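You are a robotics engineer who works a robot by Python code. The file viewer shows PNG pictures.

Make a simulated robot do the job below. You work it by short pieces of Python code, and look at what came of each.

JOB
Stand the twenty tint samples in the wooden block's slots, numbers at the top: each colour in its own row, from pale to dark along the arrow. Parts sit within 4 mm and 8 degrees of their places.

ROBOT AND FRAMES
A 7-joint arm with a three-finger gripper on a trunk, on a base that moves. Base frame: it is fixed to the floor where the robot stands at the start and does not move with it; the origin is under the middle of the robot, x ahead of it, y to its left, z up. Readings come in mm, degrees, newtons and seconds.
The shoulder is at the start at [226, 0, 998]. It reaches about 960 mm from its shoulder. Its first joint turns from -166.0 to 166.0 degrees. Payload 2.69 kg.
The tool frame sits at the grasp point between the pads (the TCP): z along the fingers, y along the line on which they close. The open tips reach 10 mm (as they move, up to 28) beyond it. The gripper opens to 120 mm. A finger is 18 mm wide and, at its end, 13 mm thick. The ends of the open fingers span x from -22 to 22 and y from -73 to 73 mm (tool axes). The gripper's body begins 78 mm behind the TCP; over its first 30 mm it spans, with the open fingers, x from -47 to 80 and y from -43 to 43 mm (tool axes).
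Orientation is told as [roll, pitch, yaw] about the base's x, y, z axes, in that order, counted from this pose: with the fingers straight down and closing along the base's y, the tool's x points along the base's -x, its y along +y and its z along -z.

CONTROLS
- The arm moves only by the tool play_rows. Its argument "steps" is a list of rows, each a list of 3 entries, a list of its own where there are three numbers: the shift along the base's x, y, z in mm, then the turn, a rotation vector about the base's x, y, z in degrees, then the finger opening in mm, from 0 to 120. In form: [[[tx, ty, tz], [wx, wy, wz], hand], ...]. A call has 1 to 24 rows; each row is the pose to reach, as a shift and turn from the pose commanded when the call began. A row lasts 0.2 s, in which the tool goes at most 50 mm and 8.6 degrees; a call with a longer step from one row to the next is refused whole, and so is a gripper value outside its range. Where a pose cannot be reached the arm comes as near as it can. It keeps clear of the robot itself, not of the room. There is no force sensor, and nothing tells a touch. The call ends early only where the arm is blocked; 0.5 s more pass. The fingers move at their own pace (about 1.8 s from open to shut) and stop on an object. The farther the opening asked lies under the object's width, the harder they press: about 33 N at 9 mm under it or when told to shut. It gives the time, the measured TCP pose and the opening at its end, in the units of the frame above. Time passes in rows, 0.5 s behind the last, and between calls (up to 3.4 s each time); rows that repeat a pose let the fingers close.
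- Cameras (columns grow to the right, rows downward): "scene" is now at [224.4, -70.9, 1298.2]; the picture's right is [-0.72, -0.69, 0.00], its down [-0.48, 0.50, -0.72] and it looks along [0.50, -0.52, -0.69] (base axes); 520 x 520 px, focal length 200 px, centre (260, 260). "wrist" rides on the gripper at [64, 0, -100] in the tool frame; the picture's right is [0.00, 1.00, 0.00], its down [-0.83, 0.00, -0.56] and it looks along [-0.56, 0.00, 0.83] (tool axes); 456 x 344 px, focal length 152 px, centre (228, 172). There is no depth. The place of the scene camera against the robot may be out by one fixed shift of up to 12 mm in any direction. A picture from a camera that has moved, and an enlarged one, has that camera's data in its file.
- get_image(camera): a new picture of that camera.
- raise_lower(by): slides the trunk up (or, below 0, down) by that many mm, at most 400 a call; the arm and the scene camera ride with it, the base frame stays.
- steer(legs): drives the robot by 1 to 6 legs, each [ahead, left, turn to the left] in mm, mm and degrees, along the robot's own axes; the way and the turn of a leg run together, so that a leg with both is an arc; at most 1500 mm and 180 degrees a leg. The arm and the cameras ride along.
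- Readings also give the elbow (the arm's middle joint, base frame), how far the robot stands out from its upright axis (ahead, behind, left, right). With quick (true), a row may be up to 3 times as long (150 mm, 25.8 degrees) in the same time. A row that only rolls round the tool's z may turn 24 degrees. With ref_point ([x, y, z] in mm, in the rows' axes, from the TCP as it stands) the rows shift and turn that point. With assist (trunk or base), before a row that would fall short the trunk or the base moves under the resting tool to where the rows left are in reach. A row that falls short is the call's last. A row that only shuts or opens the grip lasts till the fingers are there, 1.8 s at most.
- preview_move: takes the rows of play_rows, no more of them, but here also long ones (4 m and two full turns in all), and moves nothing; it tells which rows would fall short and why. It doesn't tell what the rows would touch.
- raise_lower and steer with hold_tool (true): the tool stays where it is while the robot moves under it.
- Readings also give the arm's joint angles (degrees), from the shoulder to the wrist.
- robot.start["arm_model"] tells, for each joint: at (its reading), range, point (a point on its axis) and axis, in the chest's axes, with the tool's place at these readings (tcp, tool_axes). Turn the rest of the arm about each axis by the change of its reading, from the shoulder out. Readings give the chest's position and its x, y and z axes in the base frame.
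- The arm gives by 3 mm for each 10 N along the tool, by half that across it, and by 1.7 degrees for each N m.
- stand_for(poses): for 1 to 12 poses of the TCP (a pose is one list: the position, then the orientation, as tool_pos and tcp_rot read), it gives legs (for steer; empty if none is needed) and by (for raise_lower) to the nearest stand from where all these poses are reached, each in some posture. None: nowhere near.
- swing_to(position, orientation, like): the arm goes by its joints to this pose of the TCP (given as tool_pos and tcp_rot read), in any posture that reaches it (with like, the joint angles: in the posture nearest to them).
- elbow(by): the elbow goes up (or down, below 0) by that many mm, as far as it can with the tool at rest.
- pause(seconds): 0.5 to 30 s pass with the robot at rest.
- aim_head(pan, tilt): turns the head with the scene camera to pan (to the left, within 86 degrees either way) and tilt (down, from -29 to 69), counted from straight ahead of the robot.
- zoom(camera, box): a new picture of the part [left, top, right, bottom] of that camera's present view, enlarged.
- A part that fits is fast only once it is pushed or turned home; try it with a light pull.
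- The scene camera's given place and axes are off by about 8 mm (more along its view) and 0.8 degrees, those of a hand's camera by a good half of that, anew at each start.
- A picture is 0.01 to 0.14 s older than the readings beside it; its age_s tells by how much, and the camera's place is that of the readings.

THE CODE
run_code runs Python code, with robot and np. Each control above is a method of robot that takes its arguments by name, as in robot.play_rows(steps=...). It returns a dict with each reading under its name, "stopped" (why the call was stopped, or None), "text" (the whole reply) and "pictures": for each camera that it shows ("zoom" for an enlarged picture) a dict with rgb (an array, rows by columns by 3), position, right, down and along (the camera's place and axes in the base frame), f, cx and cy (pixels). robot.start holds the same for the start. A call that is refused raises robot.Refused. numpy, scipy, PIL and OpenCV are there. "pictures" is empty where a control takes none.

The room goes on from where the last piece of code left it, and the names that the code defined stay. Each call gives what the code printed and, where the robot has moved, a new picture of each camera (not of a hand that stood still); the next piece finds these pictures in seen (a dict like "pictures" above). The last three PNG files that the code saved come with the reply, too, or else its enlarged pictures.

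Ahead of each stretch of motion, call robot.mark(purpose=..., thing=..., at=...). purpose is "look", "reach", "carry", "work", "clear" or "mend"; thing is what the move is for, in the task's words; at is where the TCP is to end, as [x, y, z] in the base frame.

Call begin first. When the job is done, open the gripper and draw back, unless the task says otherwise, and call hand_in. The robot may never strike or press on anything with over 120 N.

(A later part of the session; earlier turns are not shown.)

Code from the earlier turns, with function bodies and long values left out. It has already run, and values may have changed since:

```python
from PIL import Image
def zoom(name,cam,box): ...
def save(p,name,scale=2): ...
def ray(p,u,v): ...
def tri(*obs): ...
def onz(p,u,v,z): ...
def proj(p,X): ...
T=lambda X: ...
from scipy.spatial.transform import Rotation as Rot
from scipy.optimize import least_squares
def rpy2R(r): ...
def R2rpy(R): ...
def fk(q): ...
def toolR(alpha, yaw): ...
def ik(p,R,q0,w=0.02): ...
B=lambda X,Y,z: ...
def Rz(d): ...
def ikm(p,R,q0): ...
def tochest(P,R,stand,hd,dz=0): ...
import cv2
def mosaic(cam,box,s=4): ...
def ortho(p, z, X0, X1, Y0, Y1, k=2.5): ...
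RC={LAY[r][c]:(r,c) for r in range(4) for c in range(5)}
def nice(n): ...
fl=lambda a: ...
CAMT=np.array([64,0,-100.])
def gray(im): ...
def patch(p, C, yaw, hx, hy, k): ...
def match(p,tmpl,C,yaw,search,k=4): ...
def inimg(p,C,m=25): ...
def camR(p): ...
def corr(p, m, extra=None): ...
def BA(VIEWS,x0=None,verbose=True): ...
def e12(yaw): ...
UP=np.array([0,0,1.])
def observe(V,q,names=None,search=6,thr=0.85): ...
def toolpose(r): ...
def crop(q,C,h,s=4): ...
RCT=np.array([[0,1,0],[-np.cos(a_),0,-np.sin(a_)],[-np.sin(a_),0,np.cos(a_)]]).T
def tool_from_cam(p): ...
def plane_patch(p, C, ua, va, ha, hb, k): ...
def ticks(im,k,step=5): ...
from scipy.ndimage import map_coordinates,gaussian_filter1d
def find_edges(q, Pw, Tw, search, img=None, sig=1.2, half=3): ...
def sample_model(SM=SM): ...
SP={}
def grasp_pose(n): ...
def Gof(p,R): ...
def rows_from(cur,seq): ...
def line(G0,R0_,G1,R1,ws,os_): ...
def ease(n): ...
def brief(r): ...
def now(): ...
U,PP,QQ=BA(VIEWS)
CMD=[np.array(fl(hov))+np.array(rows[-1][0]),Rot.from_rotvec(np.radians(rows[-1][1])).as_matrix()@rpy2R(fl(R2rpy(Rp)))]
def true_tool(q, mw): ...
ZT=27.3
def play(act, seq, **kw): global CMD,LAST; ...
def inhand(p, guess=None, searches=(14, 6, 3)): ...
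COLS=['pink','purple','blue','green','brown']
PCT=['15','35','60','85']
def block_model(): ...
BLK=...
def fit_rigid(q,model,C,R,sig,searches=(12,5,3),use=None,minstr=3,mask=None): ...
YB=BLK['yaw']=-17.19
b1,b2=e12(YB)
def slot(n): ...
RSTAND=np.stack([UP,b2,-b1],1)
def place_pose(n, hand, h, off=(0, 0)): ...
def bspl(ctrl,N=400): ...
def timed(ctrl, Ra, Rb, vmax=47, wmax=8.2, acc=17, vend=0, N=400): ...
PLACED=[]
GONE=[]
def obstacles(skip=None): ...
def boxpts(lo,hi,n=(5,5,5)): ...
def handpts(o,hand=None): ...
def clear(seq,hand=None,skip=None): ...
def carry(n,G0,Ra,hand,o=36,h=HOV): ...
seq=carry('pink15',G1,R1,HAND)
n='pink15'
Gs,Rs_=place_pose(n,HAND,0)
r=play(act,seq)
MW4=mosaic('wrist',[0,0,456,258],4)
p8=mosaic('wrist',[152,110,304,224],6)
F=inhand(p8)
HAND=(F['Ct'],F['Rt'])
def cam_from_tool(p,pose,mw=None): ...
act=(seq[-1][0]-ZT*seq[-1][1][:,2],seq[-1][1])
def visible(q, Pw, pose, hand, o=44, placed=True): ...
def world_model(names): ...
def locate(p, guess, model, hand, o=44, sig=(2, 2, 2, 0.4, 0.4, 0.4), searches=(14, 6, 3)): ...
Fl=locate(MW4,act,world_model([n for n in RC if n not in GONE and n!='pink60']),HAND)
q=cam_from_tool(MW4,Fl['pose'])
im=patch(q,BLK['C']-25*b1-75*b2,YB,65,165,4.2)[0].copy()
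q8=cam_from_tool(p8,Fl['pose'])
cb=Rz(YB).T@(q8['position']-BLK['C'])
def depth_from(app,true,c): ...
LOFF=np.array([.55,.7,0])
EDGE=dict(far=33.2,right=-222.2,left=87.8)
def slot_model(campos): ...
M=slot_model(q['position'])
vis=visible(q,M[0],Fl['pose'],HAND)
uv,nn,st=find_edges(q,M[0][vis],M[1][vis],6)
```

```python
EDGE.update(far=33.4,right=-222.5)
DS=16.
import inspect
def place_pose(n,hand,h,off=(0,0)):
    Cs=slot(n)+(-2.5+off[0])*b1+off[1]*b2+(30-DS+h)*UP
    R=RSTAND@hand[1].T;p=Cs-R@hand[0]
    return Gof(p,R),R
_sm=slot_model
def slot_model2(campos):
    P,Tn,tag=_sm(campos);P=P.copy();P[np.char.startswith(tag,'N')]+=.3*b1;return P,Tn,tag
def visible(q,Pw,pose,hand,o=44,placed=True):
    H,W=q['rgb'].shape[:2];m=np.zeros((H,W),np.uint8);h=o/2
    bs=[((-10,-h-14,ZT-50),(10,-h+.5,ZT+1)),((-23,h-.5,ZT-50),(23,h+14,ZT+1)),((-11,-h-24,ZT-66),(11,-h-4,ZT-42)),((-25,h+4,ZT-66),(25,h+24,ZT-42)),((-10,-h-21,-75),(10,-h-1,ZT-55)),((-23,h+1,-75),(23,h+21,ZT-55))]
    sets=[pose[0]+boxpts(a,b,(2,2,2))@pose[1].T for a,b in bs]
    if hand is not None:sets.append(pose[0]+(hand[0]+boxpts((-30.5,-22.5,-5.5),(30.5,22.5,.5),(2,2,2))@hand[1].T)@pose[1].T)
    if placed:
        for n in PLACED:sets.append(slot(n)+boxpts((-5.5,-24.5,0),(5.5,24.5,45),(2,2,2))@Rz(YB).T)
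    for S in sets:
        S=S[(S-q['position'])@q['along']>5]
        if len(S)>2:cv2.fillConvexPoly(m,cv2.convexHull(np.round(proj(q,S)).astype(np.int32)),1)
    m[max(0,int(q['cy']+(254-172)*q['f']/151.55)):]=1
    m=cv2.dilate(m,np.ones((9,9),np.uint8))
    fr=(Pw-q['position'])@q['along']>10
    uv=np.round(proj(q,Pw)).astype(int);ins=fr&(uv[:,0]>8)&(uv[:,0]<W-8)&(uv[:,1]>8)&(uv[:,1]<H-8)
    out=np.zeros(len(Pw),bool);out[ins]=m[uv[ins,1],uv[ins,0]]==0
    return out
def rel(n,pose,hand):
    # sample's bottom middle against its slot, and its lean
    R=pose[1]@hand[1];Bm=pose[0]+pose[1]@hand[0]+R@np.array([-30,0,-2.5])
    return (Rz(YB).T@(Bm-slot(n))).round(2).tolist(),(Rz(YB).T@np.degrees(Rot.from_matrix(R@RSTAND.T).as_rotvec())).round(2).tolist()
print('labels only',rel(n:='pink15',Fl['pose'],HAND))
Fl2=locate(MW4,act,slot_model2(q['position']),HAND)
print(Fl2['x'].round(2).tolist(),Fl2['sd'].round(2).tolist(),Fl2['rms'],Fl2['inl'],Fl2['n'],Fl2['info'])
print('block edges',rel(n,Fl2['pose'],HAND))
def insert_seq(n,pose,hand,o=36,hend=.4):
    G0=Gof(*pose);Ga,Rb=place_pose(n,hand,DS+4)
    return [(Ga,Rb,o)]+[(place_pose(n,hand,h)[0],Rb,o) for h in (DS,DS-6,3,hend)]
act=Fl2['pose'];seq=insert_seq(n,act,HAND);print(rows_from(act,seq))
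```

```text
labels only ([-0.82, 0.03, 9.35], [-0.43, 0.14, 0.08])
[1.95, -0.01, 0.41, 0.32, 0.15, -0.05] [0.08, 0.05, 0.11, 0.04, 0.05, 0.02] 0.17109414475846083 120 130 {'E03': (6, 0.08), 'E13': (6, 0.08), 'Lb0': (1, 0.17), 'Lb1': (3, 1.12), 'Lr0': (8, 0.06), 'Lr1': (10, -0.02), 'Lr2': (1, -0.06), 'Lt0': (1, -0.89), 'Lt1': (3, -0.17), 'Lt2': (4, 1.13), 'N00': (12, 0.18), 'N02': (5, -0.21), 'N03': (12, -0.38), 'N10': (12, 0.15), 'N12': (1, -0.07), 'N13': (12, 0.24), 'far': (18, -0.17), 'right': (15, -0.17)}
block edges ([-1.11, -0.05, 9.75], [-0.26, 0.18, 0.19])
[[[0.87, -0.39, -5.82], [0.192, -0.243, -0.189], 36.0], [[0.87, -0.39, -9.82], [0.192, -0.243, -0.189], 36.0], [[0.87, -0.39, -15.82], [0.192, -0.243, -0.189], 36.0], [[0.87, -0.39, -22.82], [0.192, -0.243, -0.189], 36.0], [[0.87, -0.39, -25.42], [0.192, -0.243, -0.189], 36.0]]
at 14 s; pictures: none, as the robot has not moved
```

```python
act=((Fl['pose'][0]+Fl2['pose'][0])/2,line(Fl['pose'][0],Fl['pose'][1],Fl['pose'][0],Fl2['pose'][1],[.5],0)[0][1])
seq=insert_seq(n,act,HAND)
r=play(act,seq);act=(seq[-1][0]-ZT*seq[-1][1][:,2],seq[-1][1])
p9=mosaic('wrist',[152,110,304,224],6);Image.fromarray(p9['rgb']).save('a.png')
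def inhand2(p,hand):
    tp,tR=tool_from_cam(p);q=corr(p,U['mw'])
    F=fit_rigid(q,sample_model(),tp+tR@hand[0],tR@hand[1],[2,2,2,2,3,2],searches=(8,3),use=['lt','lb','ll','lr'])
    F['Ct']=tR.T@(F['C']-tp);F['Rt']=tR.T@F['R'];return F
F=inhand2(p9,HAND);print(F['x'].round(2).tolist(),F['sd'].round(2).tolist(),F['rms'])
MW5=mosaic('wrist',[0,86,456,258],4)
Fl3=locate(MW5,act,slot_model2(cam_from_tool(MW5,act)['position']),HAND,searches=(8,4,3))
print(Fl3['x'].round(2).tolist(),Fl3['inl'],Fl3['n'],rel(n,Fl3['pose'],HAND),rel(n,Fl3['pose'],(F['Ct'],F['Rt'])))
```

```text
t 14.9 stopped None open 43.9 q [4.9, 104.7, 112.0, 110.0, 146.2, 98.7, -121.7] trunk [-575.0, 38.0]
[0.04, -0.01, -0.08, -0.07, -0.27, 0.04] [0.08, 0.07, 0.08, 0.24, 0.13, 0.22] 0.023402243086713462
[-0.45, -0.16, -0.17, 0.03, -0.07, -0.11] 125 131 ([0.33, 0.29, -15.46], [-0.04, 0.06, 0.11]) ([0.55, 0.26, -15.41], [-0.09, -0.21, 0.04])
at 15 s; pictures: scene, wrist, a.png
```

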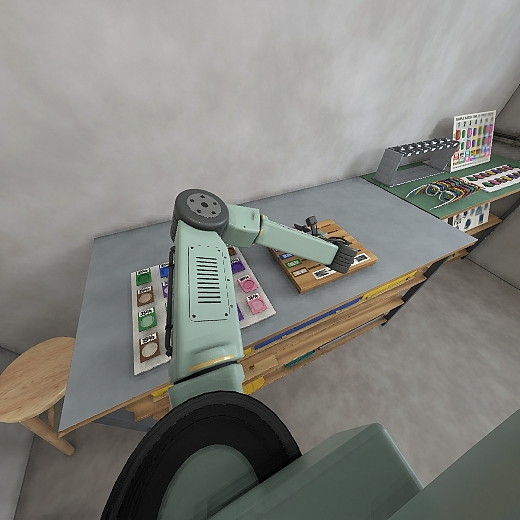

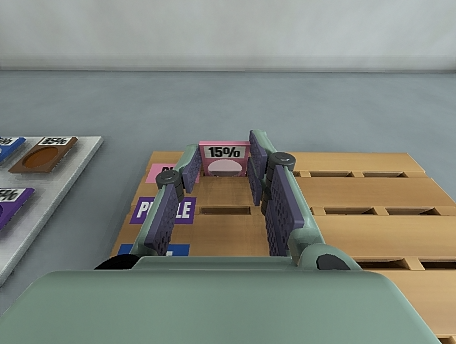

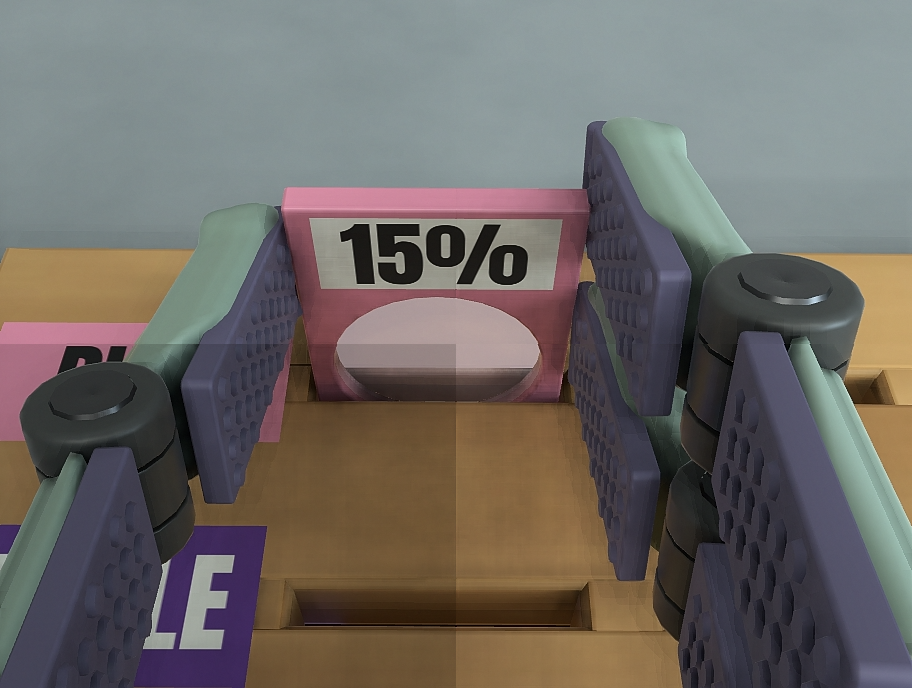

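```python
def offs(pose): return np.r_[pose[0]-CMD[0],np.degrees(Rot.from_matrix(pose[1]@CMD[1].T).as_rotvec())]
def apply_off(off): return CMD[0]+off[:3],Rot.from_rotvec(np.radians(off[3:])).as_matrix()@CMD[1]
def rows_blend(seq,o0,o1):
    # command poses so that the true pose follows seq; the arm's small error goes from o0 to o1 along the way
    P=np.array([G-ZT*R[:,2] for G,R,o in seq]);s=np.cumsum(np.linalg.norm(np.diff(np.vstack([CMD[0]+o0[:3],P]),axis=0),axis=1));s=s/max(s[-1],1e-9)
    out=[]
    for (G,R,o),p_,w in zip(seq,P,s):
        w=np.clip((w-.1)/.8,0,1);of=o0+(o1-o0)*w
        Rc_=Rot.from_rotvec(np.radians(of[3:])).as_matrix().T@R
        out.append([fl(p_-of[:3]-CMD[0]),[float(round(v,3)) for v in np.degrees(Rot.from_matrix(Rc_@CMD[1].T).as_rotvec())],float(round(o,1))])
    return out
def run_rows(rows):
    global CMD,LAST
    r=robot.play_rows(steps=rows);LAST=r
    CMD=[CMD[0]+np.array(rows[-1][0]),Rot.from_rotvec(np.radians(rows[-1][1])).as_matrix()@CMD[1]]
    brief(r);d=np.array(r['tool_pos'])-CMD[0]
    if r['stopped'] or np.linalg.norm(d)>4.5:
        print('!!!',d,r['text']);raise RuntimeError('move did not end as planned')
    return r
OB=offs(Fl3['pose']);print('block offset',OB.round(2).tolist())
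a5=true_tool(QQ[5],U['mw'])
OM=np.r_[a5[0]-np.array([724.8,-393.2,839.1]),np.degrees(Rot.from_matrix(a5[1]@rpy2R([0.02,-19.8,163.6]).T).as_rotvec())];print('mat offset',OM.round(2).tolist())
OREL=46.5;PRE=4.
def to_next(pose,n):
    G0,Ra=Gof(*pose),pose[1];zz=lambda P,z:np.r_[P[:2],z]
    G1,Rb=grasp_pose(n);G1=G1-PRE*Rb[:,2]
    top=BLK['C'][2]+92;Gb=G0-34*Ra[:,2];Gc=G1-45*Rb[:,2];d=Gc-Gb;d[2]=0
    ctrl=[np.r_[G0,0,OREL],np.r_[G0-18*Ra[:,2],0,OREL],np.r_[Gb+4*UP,0,OREL],np.r_[zz(Gb+.06*d,top-8),.12,52],np.r_[zz(Gb+.4*d,top+6),.48,56],np.r_[zz(Gb+.8*d,top-14),.86,56],np.r_[Gc,1,56],np.r_[G1-16*Rb[:,2],1,56],np.r_[G1,1,56]]
    return [(G0,Ra,OREL)]+timed(ctrl,Ra,Rb)
PLACED.append('pink15')
seq=to_next(Fl3['pose'],'pink35');print(len(seq),clear(seq));print(np.array([np.r_[T(s[0]),s[2]] for s in seq]).T)
rows=rows_blend(seq,OB,OM);print(rows[:3])
print(robot.preview_move(steps=rows)['text'])
```

```text
block offset [-1.58, -1.33, -1.78, -0.35, 0.07, 0.17]
mat offset [-0.3, -1.6, -1.28, 0.11, 0.13, -0.04]
16 1pi 1pi 16pi 37pi 56pi 70pi 77bl 81bl 83bl 84bl 83bl 81pi 64pi 29pi 9pi 6ma
[[ 829.5  818.8  798.6  787.8  777.   765.   752.5  739.6  726.3  712.7  698.6  683.8  667.5  649.4  638.9  634.9]
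 [-533.2 -533.2 -530.3 -518.2 -501.6 -483.2 -463.8 -443.9 -423.4 -402.3 -380.6 -357.9 -333.1 -310.7 -306.5 -306.5]
 [ 836.9  841.1  858.5  880.4  891.3  896.9  899.7  900.3  899.   895.7  890.1  881.   864.8  834.3  808.8  798.1]
 [  46.5   46.5   47.6   50.6   52.4   53.7   54.6   55.2   55.7   55.9   56.    56.    56.    56.    56.    56. ]]
[[[0.0, 0.0, 0.0], [0.0, 0.0, 0.0], 46.5], [[-10.16, 3.26, 4.2], [0.007, 0.024, 0.0], 46.5], [[-28.19, 11.9, 22.64], [0.665, 2.124, 0.014], 47.6]]
every row is in reach
at 15 s; pictures: scene, wrist
```

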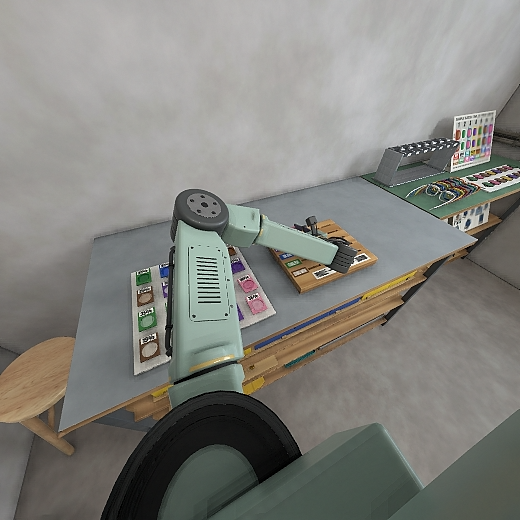

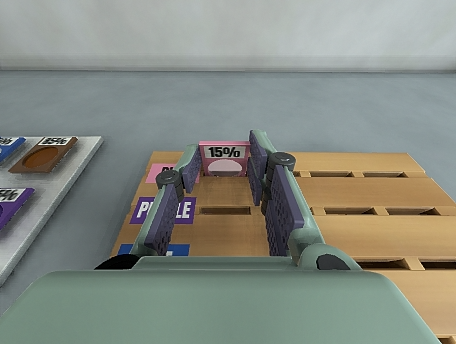

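```python
OREL=47.
def let_go(n,off):
    pose=apply_off(off);G0,Ra=Gof(*pose),pose[1];z=Ra[:,2]
    seq=[(G0,Ra,OREL),(G0-5*z-.6*b2,Ra,OREL),(G0-17*z-.6*b2,Ra,OREL),(G0-27*z-.6*b2+4*UP,Ra,OREL)]
    robot.mark(purpose='clear',thing=nice(n),at=fl(seq[-1][0]-ZT*z))
    return run_rows(rows_blend(seq,off,off))
def standing(n,p,pose):
    q=cam_from_tool(p,pose)
    F=fit_rigid(q,sample_model(),slot(n)-2.5*b1+(30-DS)*UP,RSTAND,[2,2,2,3,4,2],searches=(14,6,3),use=['lt','lb','ll','lr'])
    Bm=F['C']+F['R']@np.array([0,0,-2.5])-slot(n)-(30-DS)*UP
    return (Rz(YB).T@Bm).round(2).tolist(),(Rz(YB).T@np.degrees(Rot.from_matrix(F['R']@RSTAND.T).as_rotvec())).round(1).tolist(),F['inl']
def block_fix(off,hand,o,box=[0,86,456,258]):
    p=mosaic('wrist',box,4);g=apply_off(off)
    Fl=locate(p,g,slot_model2(cam_from_tool(p,g)['position']),hand,o,sig=(2,2,2,.3,.3,.3),searches=(12,5,3))
    return p,Fl
r=let_go('pink15',OB)
p,Fl=block_fix(OB,None,47);print(Fl['x'].round(2).tolist(),Fl['inl'],Fl['n'],standing('pink15',p,Fl['pose']))
Image.fromarray(p['rgb'][:,456:1368]).save('a.png')
```

```text
t 16.1 stopped None open 47.2 q [5.5, 105.5, 110.1, 113.1, 144.5, 102.3, -122.3] trunk [-575.0, 38.0]
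[0.3, 0.69, 0.42, -0.03, -0.02, 0.08] 166 179 ([1.83, 0.23, 0.79], [-0.2, -3.9, 2.3], 41)
at 16 s; pictures: scene, wrist, a.png
```

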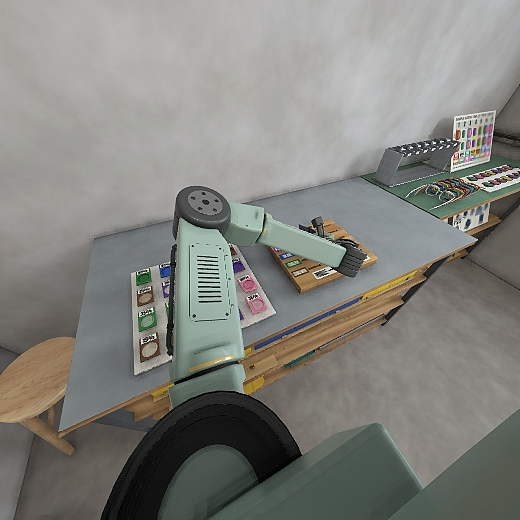

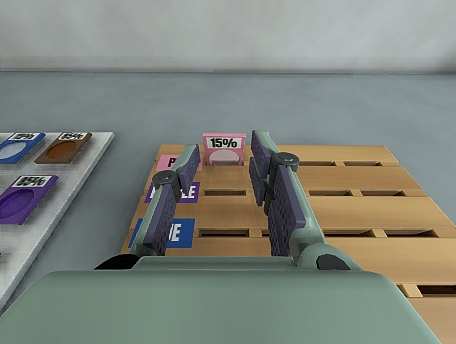

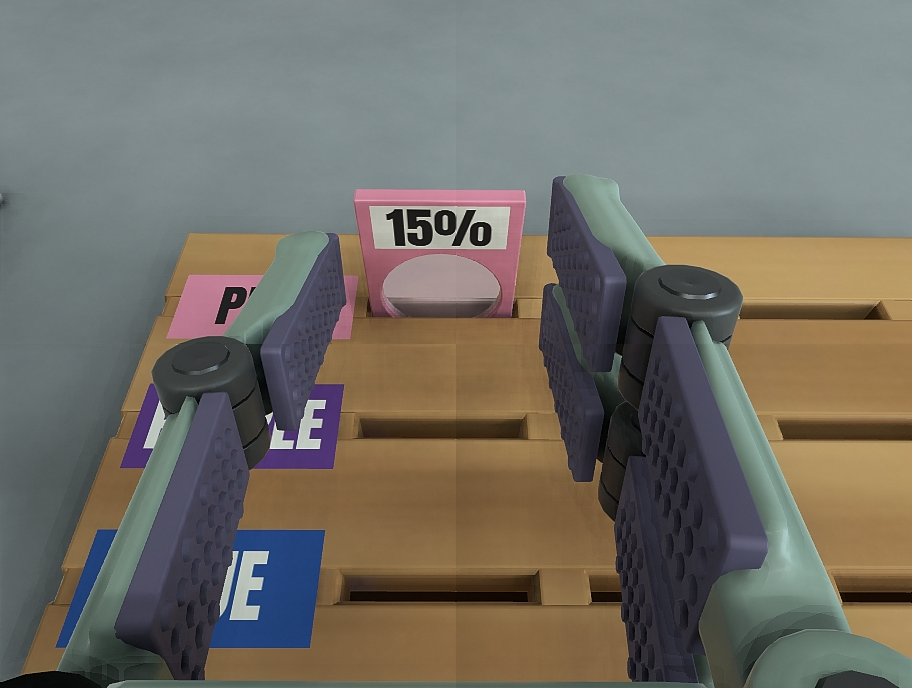

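```python
def standing(n,p,pose,full=False):
    q=cam_from_tool(p,pose);best=None
    for dz in (0,-1,1,-2,2,3.2,-3.2):
        F=fit_rigid(q,sample_model(),slot(n)-2.5*b1+(30-DS+dz)*UP,RSTAND,[2,1,.7,1,1.5,1.5],searches=(4,3,2),use=['lt','lb','ll','lr'])
        if best is None or F['inl']>best['inl']:best=F
        if F['inl']>=62:break
    F=best
    Bm=F['C']+F['R']@np.array([0,0,-2.5])-slot(n)-(30-DS)*UP
    return (Rz(YB).T@Bm).round(2).tolist(),(Rz(YB).T@np.degrees(Rot.from_matrix(F['R']@RSTAND.T).as_rotvec())).round(1).tolist(),F['inl']
print(standing('pink15',p,Fl['pose']))
OB=offs(Fl['pose']);print(OB.round(2).tolist())
def to_next(pose,n,pre):
    G0,Ra=Gof(*pose),pose[1];zz=lambda P,z:np.r_[P[:2],z]
    G1,Rb=grasp_pose(n);G1=G1-pre*Rb[:,2]
    top=BLK['C'][2]+92;Gb=G0-6*Ra[:,2]+14*UP;Gc=G1-45*Rb[:,2];d=Gc-Gb;d[2]=0
    ctrl=[np.r_[G0,0,56],np.r_[Gb,0,56],np.r_[zz(Gb+.06*d,top-8),.12,56],np.r_[zz(Gb+.4*d,top+6),.48,56],np.r_[zz(Gb+.8*d,top-14),.88,56],np.r_[Gc,1,56],np.r_[G1-18*Rb[:,2],1,56],np.r_[G1,1,56]]
    return timed(ctrl,Ra,Rb)
def mat_fix(n,off,o):
    p=mosaic('wrist',[114,86,342,258],4);g=apply_off(off);q=cam_from_tool(p,g)
    F=fit_rigid(q,sample_model(),SP[n]['C'],Rz(SP[n]['yaw']),[2,2,2,.3,.3,.3 if n!='pink60' else 2],searches=(12,5,3),use=['lt','lb','ll','lr','bot'])
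    if n=='pink60':
        print('pink60 turn',F['x'][5]);SP[n]['yaw']+=F['x'][5]
    Ri=Rz(SP[n]['yaw'])@F['R'].T
    F['pose']=(SP[n]['C']+Ri@(g[0]-F['C']),Ri@g[1]);return p,F
n='pink35'
seq=to_next(apply_off(OB),n,6);print(len(seq),clear(seq))
G1,R1=grasp_pose(n);robot.mark(purpose='reach',thing=nice(n),at=fl(G1-ZT*R1[:,2]))
r=run_rows(rows_blend(seq,OB,OM))
p,F=mat_fix(n,OM,56);print(F['x'].round(2).tolist(),F['inl'],F['n'],offs(F['pose']).round(2).tolist())
Image.fromarray(p['rgb']).save('a.png')
```

```text
([0.31, 0.26, 0.83], [-0.1, 0.2, -0.0], 64)
[-1.89, -2.01, -2.19, -0.31, 0.09, 0.09]
15 27pi 33pi 47pi 61pi 73bl 78bl 82bl 84bl 84bl 84bl 81pi 64pi 29pi 10pi 6pi
t 19.5 stopped None open 56.0 q [-37.9, 95.6, 85.7, 116.4, 63.5, 94.6, -81.0] trunk [-575.0, 38.0]
[1.7, 0.22, 1.23, -0.15, 0.81, -0.21] 77 88 [-2.33, -1.22, -2.17, 0.03, -0.69, 0.18]
at 20 s; pictures: scene, wrist, a.png
```

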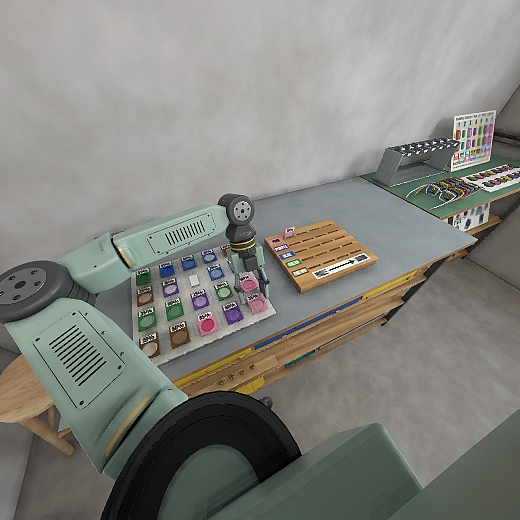

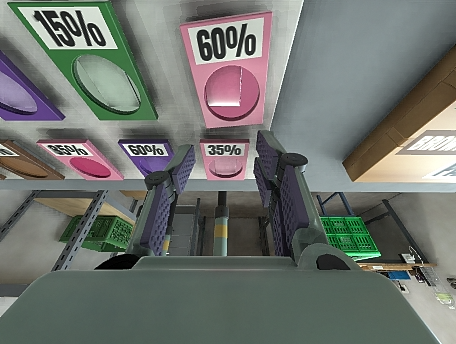

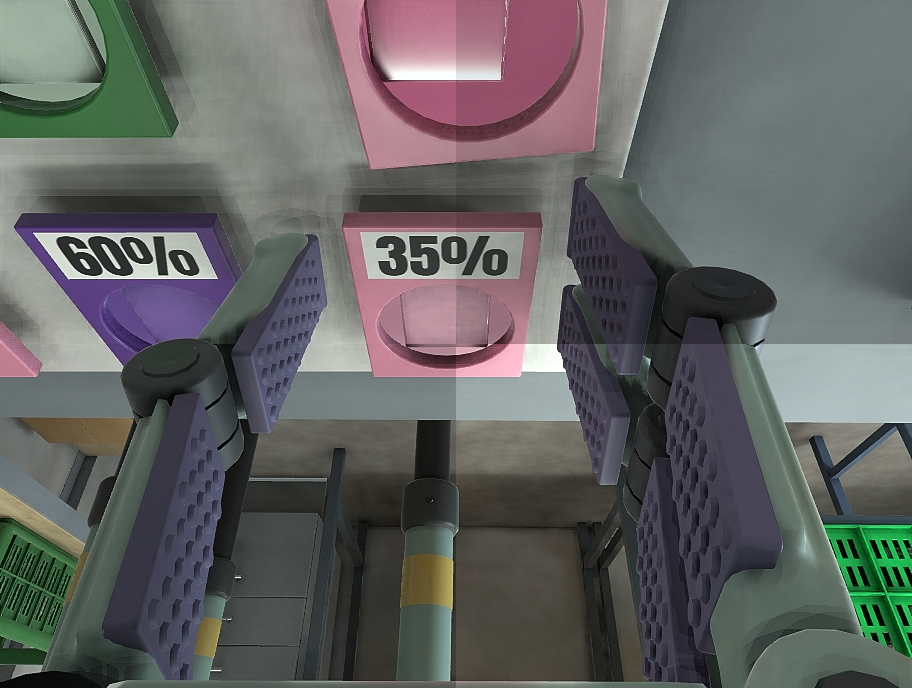

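```python
DS=15.1
def find_edges(q,Pw,Tw,search,img=None,sig=1.2,half=3,pol=None):
    img=q['rgb'].astype(np.float32) if img is None else img
    uv=proj(q,Pw);t=proj(q,Pw+0.2*Tw)-uv;t/=np.linalg.norm(t,axis=1)[:,None];n=np.stack([-t[:,1],t[:,0]],1)
    s=np.arange(-search-4,search+4.01,.5);al=np.arange(-half,half+1)
    G=uv[:,None,None,:]+s[None,:,None,None]*n[:,None,None,:]+al[None,None,:,None]*t[:,None,None,:]-.5
    H,W=img.shape[:2];ok=(G[...,0].min((1,2))>0)&(G[...,0].max((1,2))<W-1)&(G[...,1].min((1,2))>0)&(G[...,1].max((1,2))<H-1)
    prof=np.stack([map_coordinates(img[...,c],[G[...,1],G[...,0]],order=1,mode='nearest').mean(2) for c in range(3)],-1)
    g=np.linalg.norm(gaussian_filter1d(prof,sig*2,axis=1,order=1),axis=2)*2
    if pol is not None and pol.any():
        sat=prof.max(2)-prof.min(2);wh=prof.min(2)-sat
        gw=gaussian_filter1d(wh,sig*2,axis=1,order=1)*2;gs=gaussian_filter1d(sat,sig*2,axis=1,order=1)*2
        g=np.where(pol[:,None],g*((gw>.35*g)&(gs<-.08*g)),g)
    g[:,:7]=0;g[:,-7:]=0
    wgt=np.exp(-.5*(s/(search*0.9))**2)
    i=(g*wgt).argmax(1);k=np.arange(len(i));i=np.clip(i,1,len(s)-2)
    den=g[k,i-1]-2*g[k,i]+g[k,i+1];d=np.where(den<-1e-6,.5*(g[k,i-1]-g[k,i+1])/np.minimum(den,-1e-6),0)
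    off=s[i]+np.clip(d,-1,1)*.5
    return uv+off[:,None]*n,n,np.where(ok&(i>7)&(i<len(s)-8),g[k,i],0)
def sample_model(SM=SM):
    P=[];Tn=[];tag=[]
    def seg(a,b,n,t):
        a=np.array(a,float);b=np.array(b,float)
        for w in np.linspace(0,1,n):P.append(np.r_[a+w*(b-a),0]);Tn.append(np.r_[(b-a)/np.linalg.norm(b-a),0]);tag.append(t)
    seg((SM['lt'],16.5),(SM['lt'],-16.5),20,'lt');seg((SM['lb'],-16.5),(SM['lb'],16.5),20,'lb')
    seg((14.5,SM['lw']),(26.7,SM['lw']),12,'ll');seg((26.7,-SM['lw']),(14.5,-SM['lw']),12,'lr')
    seg((SM['bot'],-19),(SM['bot'],19),24,'bot')
    seg((-28,SM['W']),(0,SM['W']),16,'l');seg((-28,-SM['W']),(0,-SM['W']),16,'r')
    return np.array(P),np.array(Tn),np.array(tag)
def fit_rigid(q,model,C,R,sig,searches=(12,5,3),use=None,minstr=3,mask=None):
    P,Tn,tag=model
    m=np.ones(len(P),bool) if use is None else np.isin(tag,use)
    if mask is not None:m&=mask
    P,Tn,tag=P[m],Tn[m],tag[m];pol=np.array([t[-2:] in('lt','lb','ll','lr') for t in tag])
    C0=C.copy();R0_=R.copy();img=q['rgb'].astype(np.float32);x=np.zeros(6)
    pose=lambda x:(C0+R0_@x[:3],R0_@Rot.from_rotvec(np.radians(x[3:])).as_matrix())
    for se in searches:
        C,R=pose(x);uv,n,st=find_edges(q,C+P@R.T,Tn@R.T,se,img,pol=pol);ok=st>minstr
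        def raw(x):
            C,R=pose(x);return ((proj(q,C+P[ok]@R.T)-uv[ok])*n[ok]).sum(1)
        for c in ([se/2,se/5,.7] if se>4 else [.6]):
            def f(x):
                d=raw(x);return np.r_[np.sign(d)*c*np.sqrt(np.log1p((d/c)**2))/.5,x/np.array(sig)]
            r=least_squares(f,x,x_scale=np.minimum(sig,1));x=r.x
    C,R=pose(x);res=raw(x)
    info={str(t):(int((tag[ok]==t).sum()),round(float(np.median(res[tag[ok]==t])),2)) for t in np.unique(tag[ok])}
    return dict(C=C,R=R,x=x,info=info,rms=float(np.sqrt(np.median(res**2))),uv=uv[ok],res=res,tag=tag[ok],inl=int((abs(res)<1).sum()),n=len(P),sd=np.sqrt(np.diag(np.linalg.inv(r.jac.T@r.jac))))
def mat_fix(n,off,o,p=None):
    p=mosaic('wrist',[114,86,342,258],4) if p is None else p;g=apply_off(off);q=cam_from_tool(p,g)
    F=fit_rigid(q,sample_model(),SP[n]['C'],Rz(SP[n]['yaw']),[2,2,2,.3,.3,.3 if n!='pink60' else 2],searches=(14,6,3),use=['lt','lb','ll','lr','bot'])
    if n=='pink60':
        print('pink60 turn',F['x'][5]);SP[n]['yaw']+=F['x'][5]
    Ri=Rz(SP[n]['yaw'])@F['R'].T
    F['pose']=(SP[n]['C']+Ri@(g[0]-F['C']),Ri@g[1]);return p,F
p,F=mat_fix(n,OM,56,p);print(F['x'].round(2).tolist(),F['inl'],F['n'],F['info'],offs(F['pose']).round(2).tolist())
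pw=mosaic('wrist',[0,0,342,172],4)
Fm=locate(pw,apply_off(OM),world_model(['pink35','purple60','green15','pink85']),None,56)
print(Fm['inl'],Fm['n'],offs(Fm['pose']).round(2).tolist())
q=cam_from_tool(pw,Fm['pose'])
F6=fit_rigid(q,sample_model(),SP['pink60']['C'],Rz(SP['pink60']['yaw']),[2,2,.5,.3,.3,2],searches=(16,6,3),use=['lt','lb','ll','lr','bot']);print('pink60',F6['x'].round(2).tolist(),F6['inl'],F6['n'])
```

```text
[0.4, 0.21, 0.88, -0.15, -0.08, -0.19] 88 88 {'bot': (24, -0.04), 'lb': (20, 0.21), 'll': (12, -0.02), 'lr': (12, -0.02), 'lt': (20, 0.12)} [-0.7, -1.69, -2.19, 0.28, 0.17, 0.15]
256 256 [-0.58, -1.7, -2.01, 0.23, 0.04, 0.19]
pink60 [-0.6, -0.36, 0.12, 0.02, 0.09, 0.27] 88 88
at 20 s; pictures: 159_zoom.png, 160_zoom.png, 161_zoom.png
```

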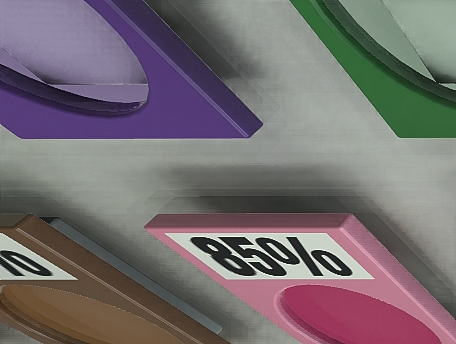

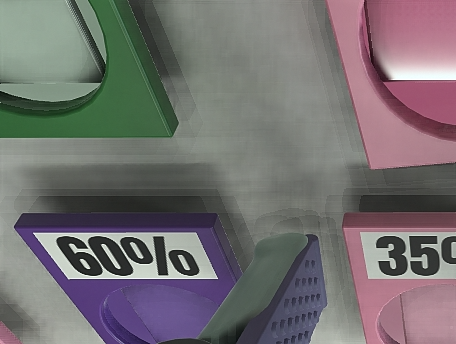

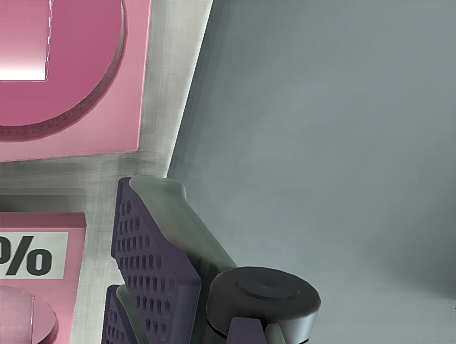

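```python
SP['pink60']['C']=np.r_[F6['C'][:2],SP['pink60']['C'][2]];SP['pink60']['yaw']+=F6['x'][5]
HOV=DS+11
def grip(n,off):
    G0,R0_=Gof(*apply_off(off)),apply_off(off)[1];G1,R1=grasp_pose(n)
    seq=line(G0,R0_,G1,R1,[.7,1],52)+[(G1,R1,36)]
    r=run_rows(rows_blend(seq,off,off))
    assert 42<r['opening']<45.5,'odd opening'
    p=mosaic('wrist',[190,135,266,192],6);F=inhand(p)
    print('in hand',F['x'].round(2).tolist(),F['inl'],F['n'])
    assert F['inl']>70 and abs(F['x'][:3]).max()<2.5 and abs(F['x'][3:]).max()<4,'odd grip'
    return (F['Ct'],F['Rt']),p
def do_carry(n,off,hand,ob):
    pose=apply_off(off);seq=carry(n,Gof(*pose),pose[1],hand,h=HOV);print(len(seq),clear(seq,hand,n))
    rows=rows_blend(seq,off,ob)
    pv=robot.preview_move(steps=rows)['text']
    if 'every row is in reach' not in pv:print(pv);raise RuntimeError('not in reach')
    Gs,Rs_=place_pose(n,hand,0)
    robot.mark(purpose='carry',thing=nice(n),at=fl(Gs-ZT*Rs_[:,2]))
    r=run_rows(rows);GONE.append(n);return r
def hover_fix(n,ob,hand):
    p6=mosaic('wrist',[190,135,266,192],6);F=inhand(p6,hand,searches=(8,4,3));hand=(F['Ct'],F['Rt'])
    print('slip',F['x'].round(2).tolist(),F['inl'],F['n'])
    p,Fl=block_fix(ob,hand,44)
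    print('block',Fl['x'].round(2).tolist(),Fl['sd'].round(2).tolist(),Fl['inl'],Fl['n'],'rel',rel(n,Fl['pose'],hand))
    return hand,offs(Fl['pose']),p,Fl,F
OM=offs(F['pose'])*.5+offs(Fm['pose'])*.5
HAND,pg=grip(n,OM)
r=do_carry(n,OM,HAND,OB)
HAND,OB,p,Fl,F=hover_fix(n,OB,HAND);print(OB.round(2).tolist(),Fl['info'])
print('neighbour',standing('pink15',p,Fl['pose']))
Image.fromarray(p['rgb'][:,456:1368]).save('a.png')
```

```text
t 20.8 stopped None open 43.9 q [-38.0, 95.3, 86.2, 116.7, 63.9, 94.2, -81.1] trunk [-575.0, 38.0]
in hand [-0.41, 0.25, -0.62, -0.1, -0.07, -0.48] 88 88
16 12pi 17pi 43pi 77pi 93pi 93bl 92bl 93bl 94bl 92bl 79pi 59pi 37pi 12pi 12pi 5pi
t 24.5 stopped None open 43.9 q [13.7, 107.7, 112.5, 99.7, 139.4, 96.0, -118.8] trunk [-575.0, 38.0]
slip [-0.0, -0.01, -0.05, 0.03, -0.1, 0.01] 88 88
block [-0.1, 0.14, 0.03, 0.04, -0.22, 0.01] [0.08, 0.16, 0.03, 0.05, 0.05, 0.02] 114 127 rel ([0.05, -0.22, 10.89], [-0.12, 0.1, 0.02])
[-1.79, -2.15, -2.23, -0.36, 0.32, 0.09] {'E10': (6, -2.12), 'Lb0': (9, 0.47), 'Lb1': (7, 0.61), 'Ll0': (10, -0.04), 'Ll1': (10, 0.15), 'Ll2': (1, 0.27), 'Lt0': (10, -0.14), 'Lt1': (9, -0.14), 'Lt2': (6, -0.28), 'N01': (12, -0.9), 'N03': (5, -0.44), 'N10': (1, 0.55), 'N11': (12, 0.43), 'N13': (1, -0.08), 'far': (11, 0.14), 'right': (17, -0.05)}
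neighbour ([-0.02, 0.05, 0.24], [-0.2, -0.0, -0.1], 30)
at 24 s; pictures: scene, wrist, a.png
```

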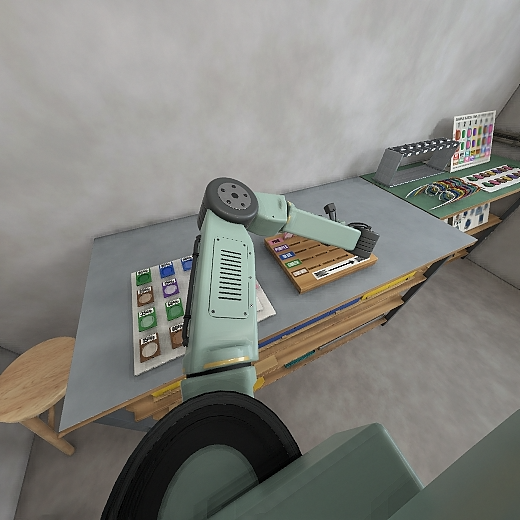

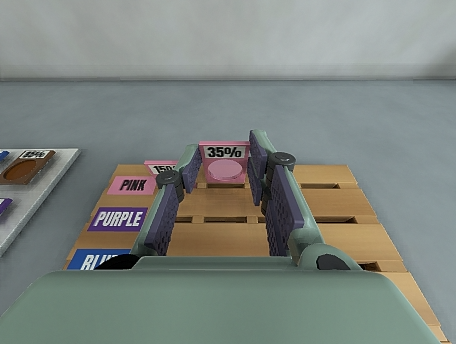

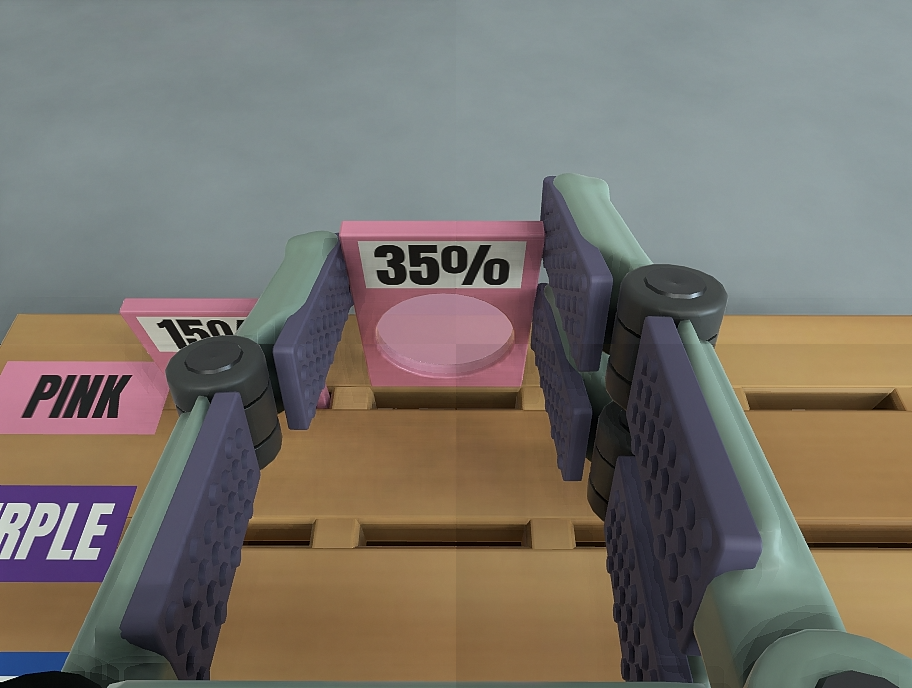

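```python
def mouth_pic(n,p,pose,k=12):
    q=cam_from_tool(p,pose);ims=[]
    i=COLS.index(n[:-2])
    for di in ((0,1) if i<4 else (0,)):
        im=patch(q,slot(n)-42*di*b1,YB,8,38,k)[0].copy();H,W=im.shape[:2]
        for sx in(-1,1):
            for sy in(-1,1):
                x=int(round(W/2+sx*23.5*k-.5));y=int(round(H/2+sy*4*k-.5))
                cv2.line(im,(x,y+sy*4),(x,y+sy*24),(255,0,0),1);cv2.line(im,(x+sx*4,y),(x+sx*24,y),(255,0,0),1)
        ims.append(im)
    return np.vstack(ims)
Image.fromarray(mouth_pic(n,p,Fl['pose'])).save('a.png')
```

```text
at 24 s; pictures: a.png
```

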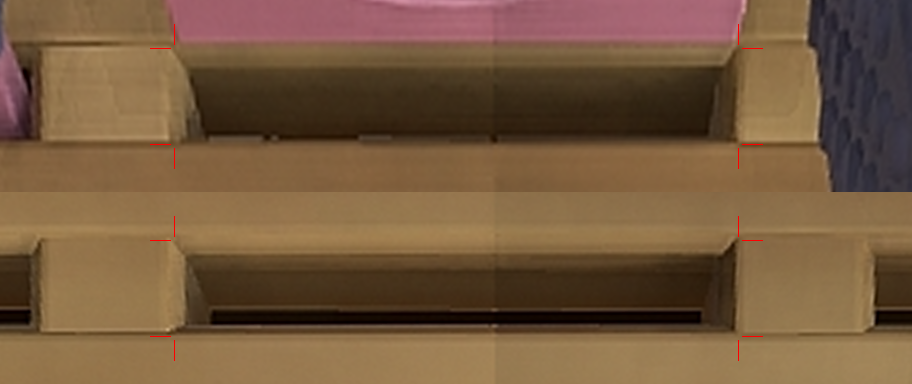

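```python
def insert(n,ob,hand):
    seq=insert_seq(n,apply_off(ob),hand,hend=.2)
    r=run_rows(rows_blend(seq,ob,ob))
    p6=mosaic('wrist',[190,135,266,192],6);F=inhand2(p6,hand)
    p,Fl=block_fix(ob,hand,44)
    rl=rel(n,Fl['pose'],hand)
    print('seated: slip',F['x'].round(2).tolist(),F['inl'],'block',Fl['x'].round(2).tolist(),Fl['inl'],Fl['n'],'rel',rl)
    ok=abs(F['x'][:3]).max()<.8 and abs(F['x'][3:]).max()<1.5 and rl[0][2]<-DS+1.5 and Fl['inl']>.6*Fl['n']
    return ok,offs(Fl['pose']),p
ok,OB2,p=insert(n,OB,HAND);print(ok,OB2.round(2).tolist())
Image.fromarray(p['rgb'][100:500,556:1168]).resize((1224,800),Image.LANCZOS).save('a.png')
```

```text
t 25.7 stopped None open 43.9 q [14.4, 105.3, 114.4, 99.0, 141.4, 95.9, -120.4] trunk [-575.0, 38.0]
seated: slip [-0.02, -0.01, 0.06, -0.07, 0.21, 0.04] 64 block [-0.14, 0.3, 0.41, -0.09, -0.15, -0.05] 151 153 rel ([0.06, -0.19, -15.38], [0.04, 0.17, 0.05])
True [-1.65, -2.45, -2.64, -0.27, 0.47, 0.14]
at 26 s; pictures: scene, wrist, a.png
```

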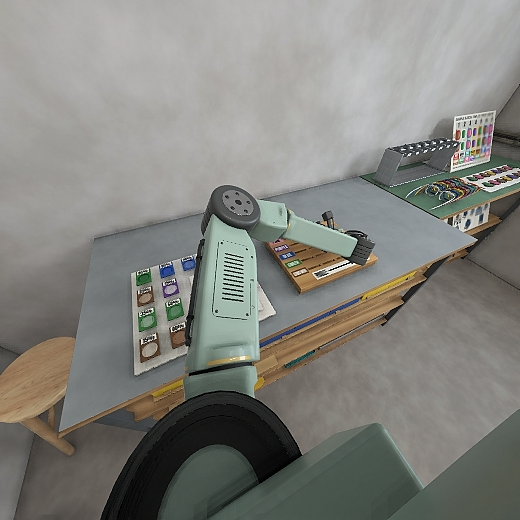

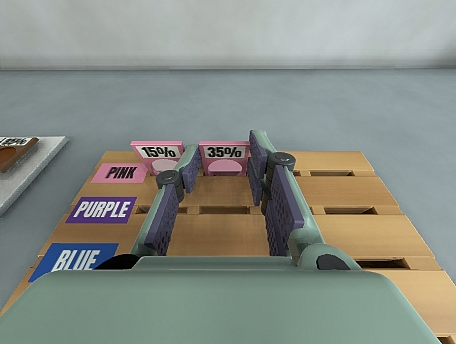

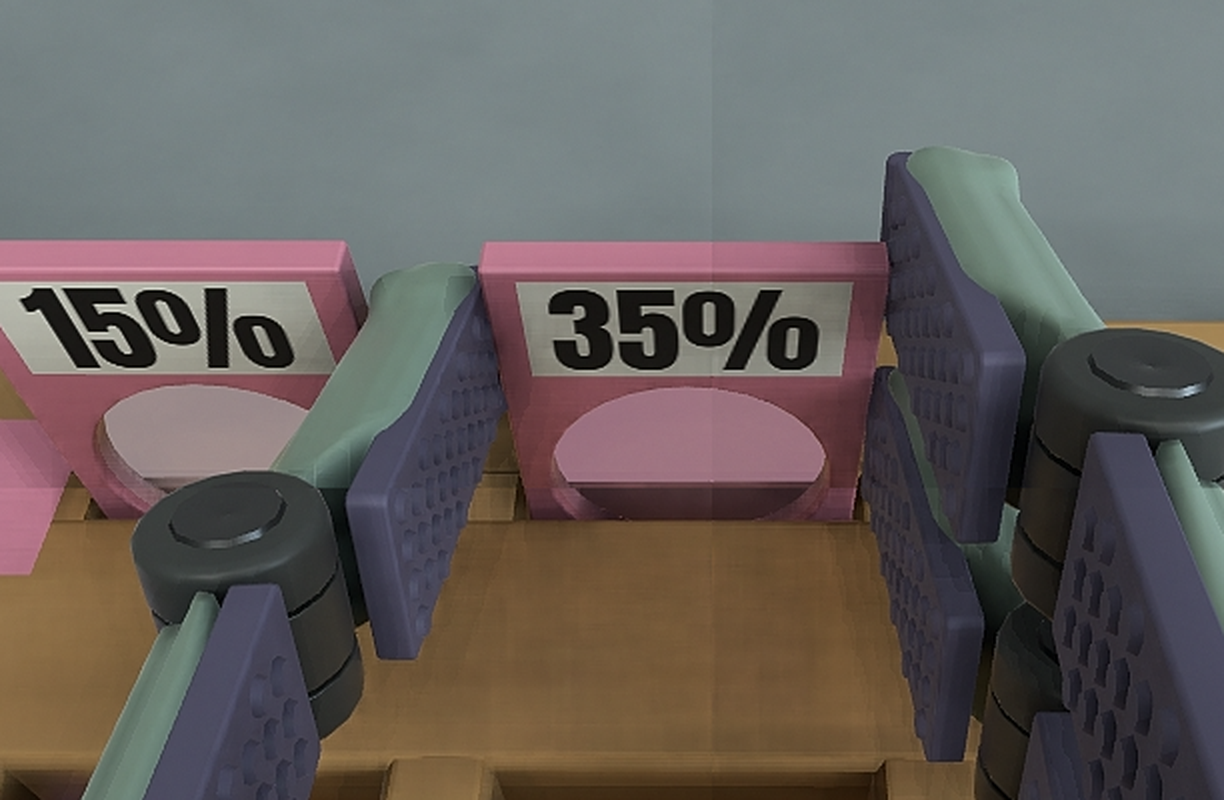

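```python
def release(n,ob):
    r=let_go(n,ob)
    if n not in PLACED:PLACED.append(n)
    p,Fl=block_fix(ob,None,47);print('block',Fl['x'].round(2).tolist(),Fl['inl'],Fl['n'])
    j=PCT.index(n[-2:]);s=standing(n,p,Fl['pose']);print(n,s)
    if j:print('  left',standing(n[:-2]+PCT[j-1],p,Fl['pose']))
    ok=max(abs(np.array(s[0])))<1.8 and max(abs(np.array(s[1])))<4.5 and s[2]>50
    return ok,offs(Fl['pose']),p
def reach(n,ob,om):
    seq=to_next(apply_off(ob),n,6);print(len(seq),clear(seq))
    rows=rows_blend(seq,ob,om)
    pv=robot.preview_move(steps=rows)['text']
    if 'every row is in reach' not in pv:print(pv);raise RuntimeError('not in reach')
    G1,R1=grasp_pose(n);robot.mark(purpose='reach',thing=nice(n),at=fl(G1-ZT*R1[:,2]))
    r=run_rows(rows)
    p,F=mat_fix(n,om,56);print('mat',F['x'].round(2).tolist(),F['inl'],F['n'],offs(F['pose']).round(2).tolist())
    return F['inl']>75,offs(F['pose']),p
ok,OB,p=release(n,OB2)
Image.fromarray(p['rgb'][100:500,456:1268]).save('a.png')
assert ok
n='pink60';ok,OM,p=reach(n,OB,OM);print(ok)
Image.fromarray(p['rgb'][:500]).save('b.png')
```

```text
t 27.0 stopped None open 47.0 q [14.9, 106.4, 112.7, 102.5, 140.2, 99.6, -121.5] trunk [-575.0, 38.0]
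block [-0.22, -1.26, -0.54, 0.36, 0.32, 0.03] 167 175
pink35 ([-0.21, -0.12, -0.34], [-0.1, 0.3, 0.0], 64)
numpy/_core/fromnumeric.py:3860: RuntimeWarning: Mean of empty slice.
  return _methods._mean(a, axis=axis, dtype=dtype,
numpy/_core/_methods.py:144: RuntimeWarning: invalid value encountered in scalar divide
  ret = ret.dtype.type(ret / rcount)
  left ([-0.18, 1.24, -1.96], [0.2, -2.6, 0.0], 41)
15 27pi 32pi 43pi 53pi 62pi 68pi 70pi 70pi 76pi 82bl 80bl 65pu 31pu 10pi 6pi
t 30.4 stopped None open 56.1 q [-34.4, 94.9, 86.5, 101.9, 65.1, 97.5, -76.2] trunk [-575.0, 38.0]
pink60 turn -0.07766778281427342
mat [0.98, -0.4, -1.21, 0.02, -0.13, -0.08] 88 88 [-1.46, -1.12, -0.95, 0.26, 0.24, 0.17]
True
at 30 s; pictures: scene, wrist, a.png, b.png
```

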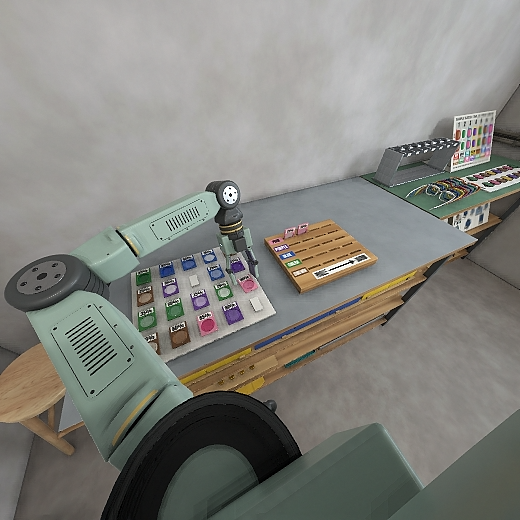

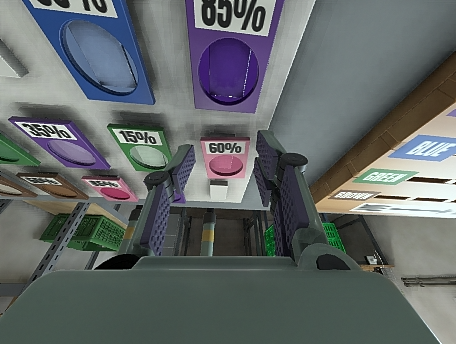

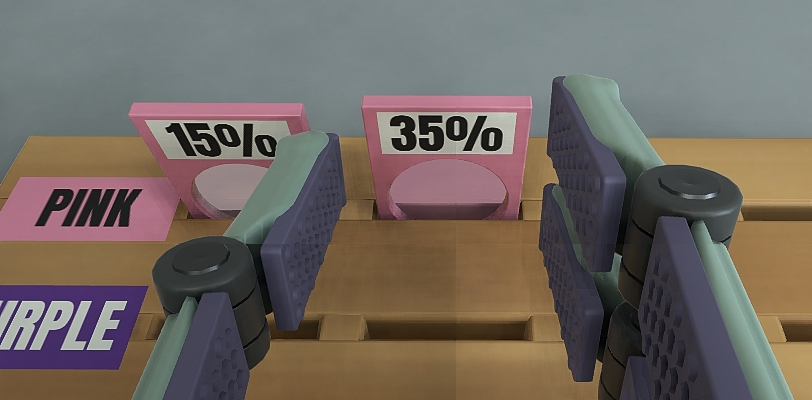

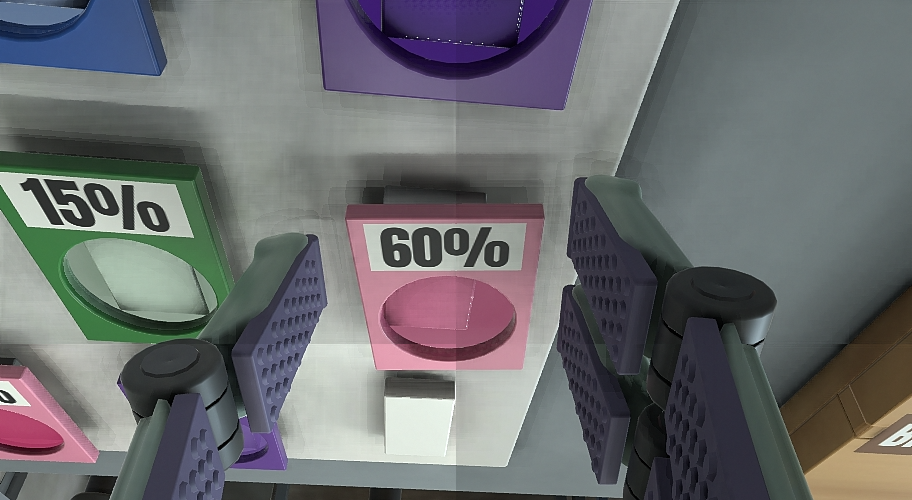

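```python
import warnings;warnings.filterwarnings('ignore')
def head_cam(p):
    e=np.zeros(6);e[:3]=Rz(-17.5)@U['sh'];return corr(p,U['ms'],e)
def head_check(names,box=[250,205,385,300],show=None):
    p=mosaic('scene',box,5);q=head_cam(p)
    P,Tn,tag=block_model();P=BLK['C']+(P+LOFF)@Rz(YB).T;Tn=Tn@Rz(YB).T;O=q['position']
    F=fit_rigid(q,(P-O,Tn,tag),O,np.eye(3),[1,1,1,.2,.2,.2],searches=(8,4,2))
    Ri=F['R'].T;q=dict(q);q['position']=O+Ri@(O-F['C'])
    for k in('right','down','along'):q[k]=Ri@q[k]
    print('head fit',F['x'].round(2).tolist(),F['inl'],F['n'])
    for n in names:
        G=fit_rigid(q,sample_model(),slot(n)-2.5*b1+(30-DS)*UP,RSTAND,[.3,1,.4,1,4,1],searches=(4,3,2),use=['lt','lb','ll','lr'])
        lab=G['C']+G['R']@np.array([20.6,0,-2.5])-slot(n)-(50.6-DS)*UP
        print(n,'label off',(Rz(YB).T@lab).round(1).tolist(),G['inl'])
    return q
qh=head_check(PLACED)
c=crop(qh,slot('pink35')+20*UP+25*b2,130,4);Image.fromarray(c['rgb']).save('a.png')
```

```text
head fit [-0.19, 0.67, 1.37, -0.0, 0.06, -0.01] 340 340
pink15 label off [-2.8, 0.9, -0.6] 62
pink35 label off [-0.5, 0.5, -0.6] 64
at 30 s; pictures: a.png
```

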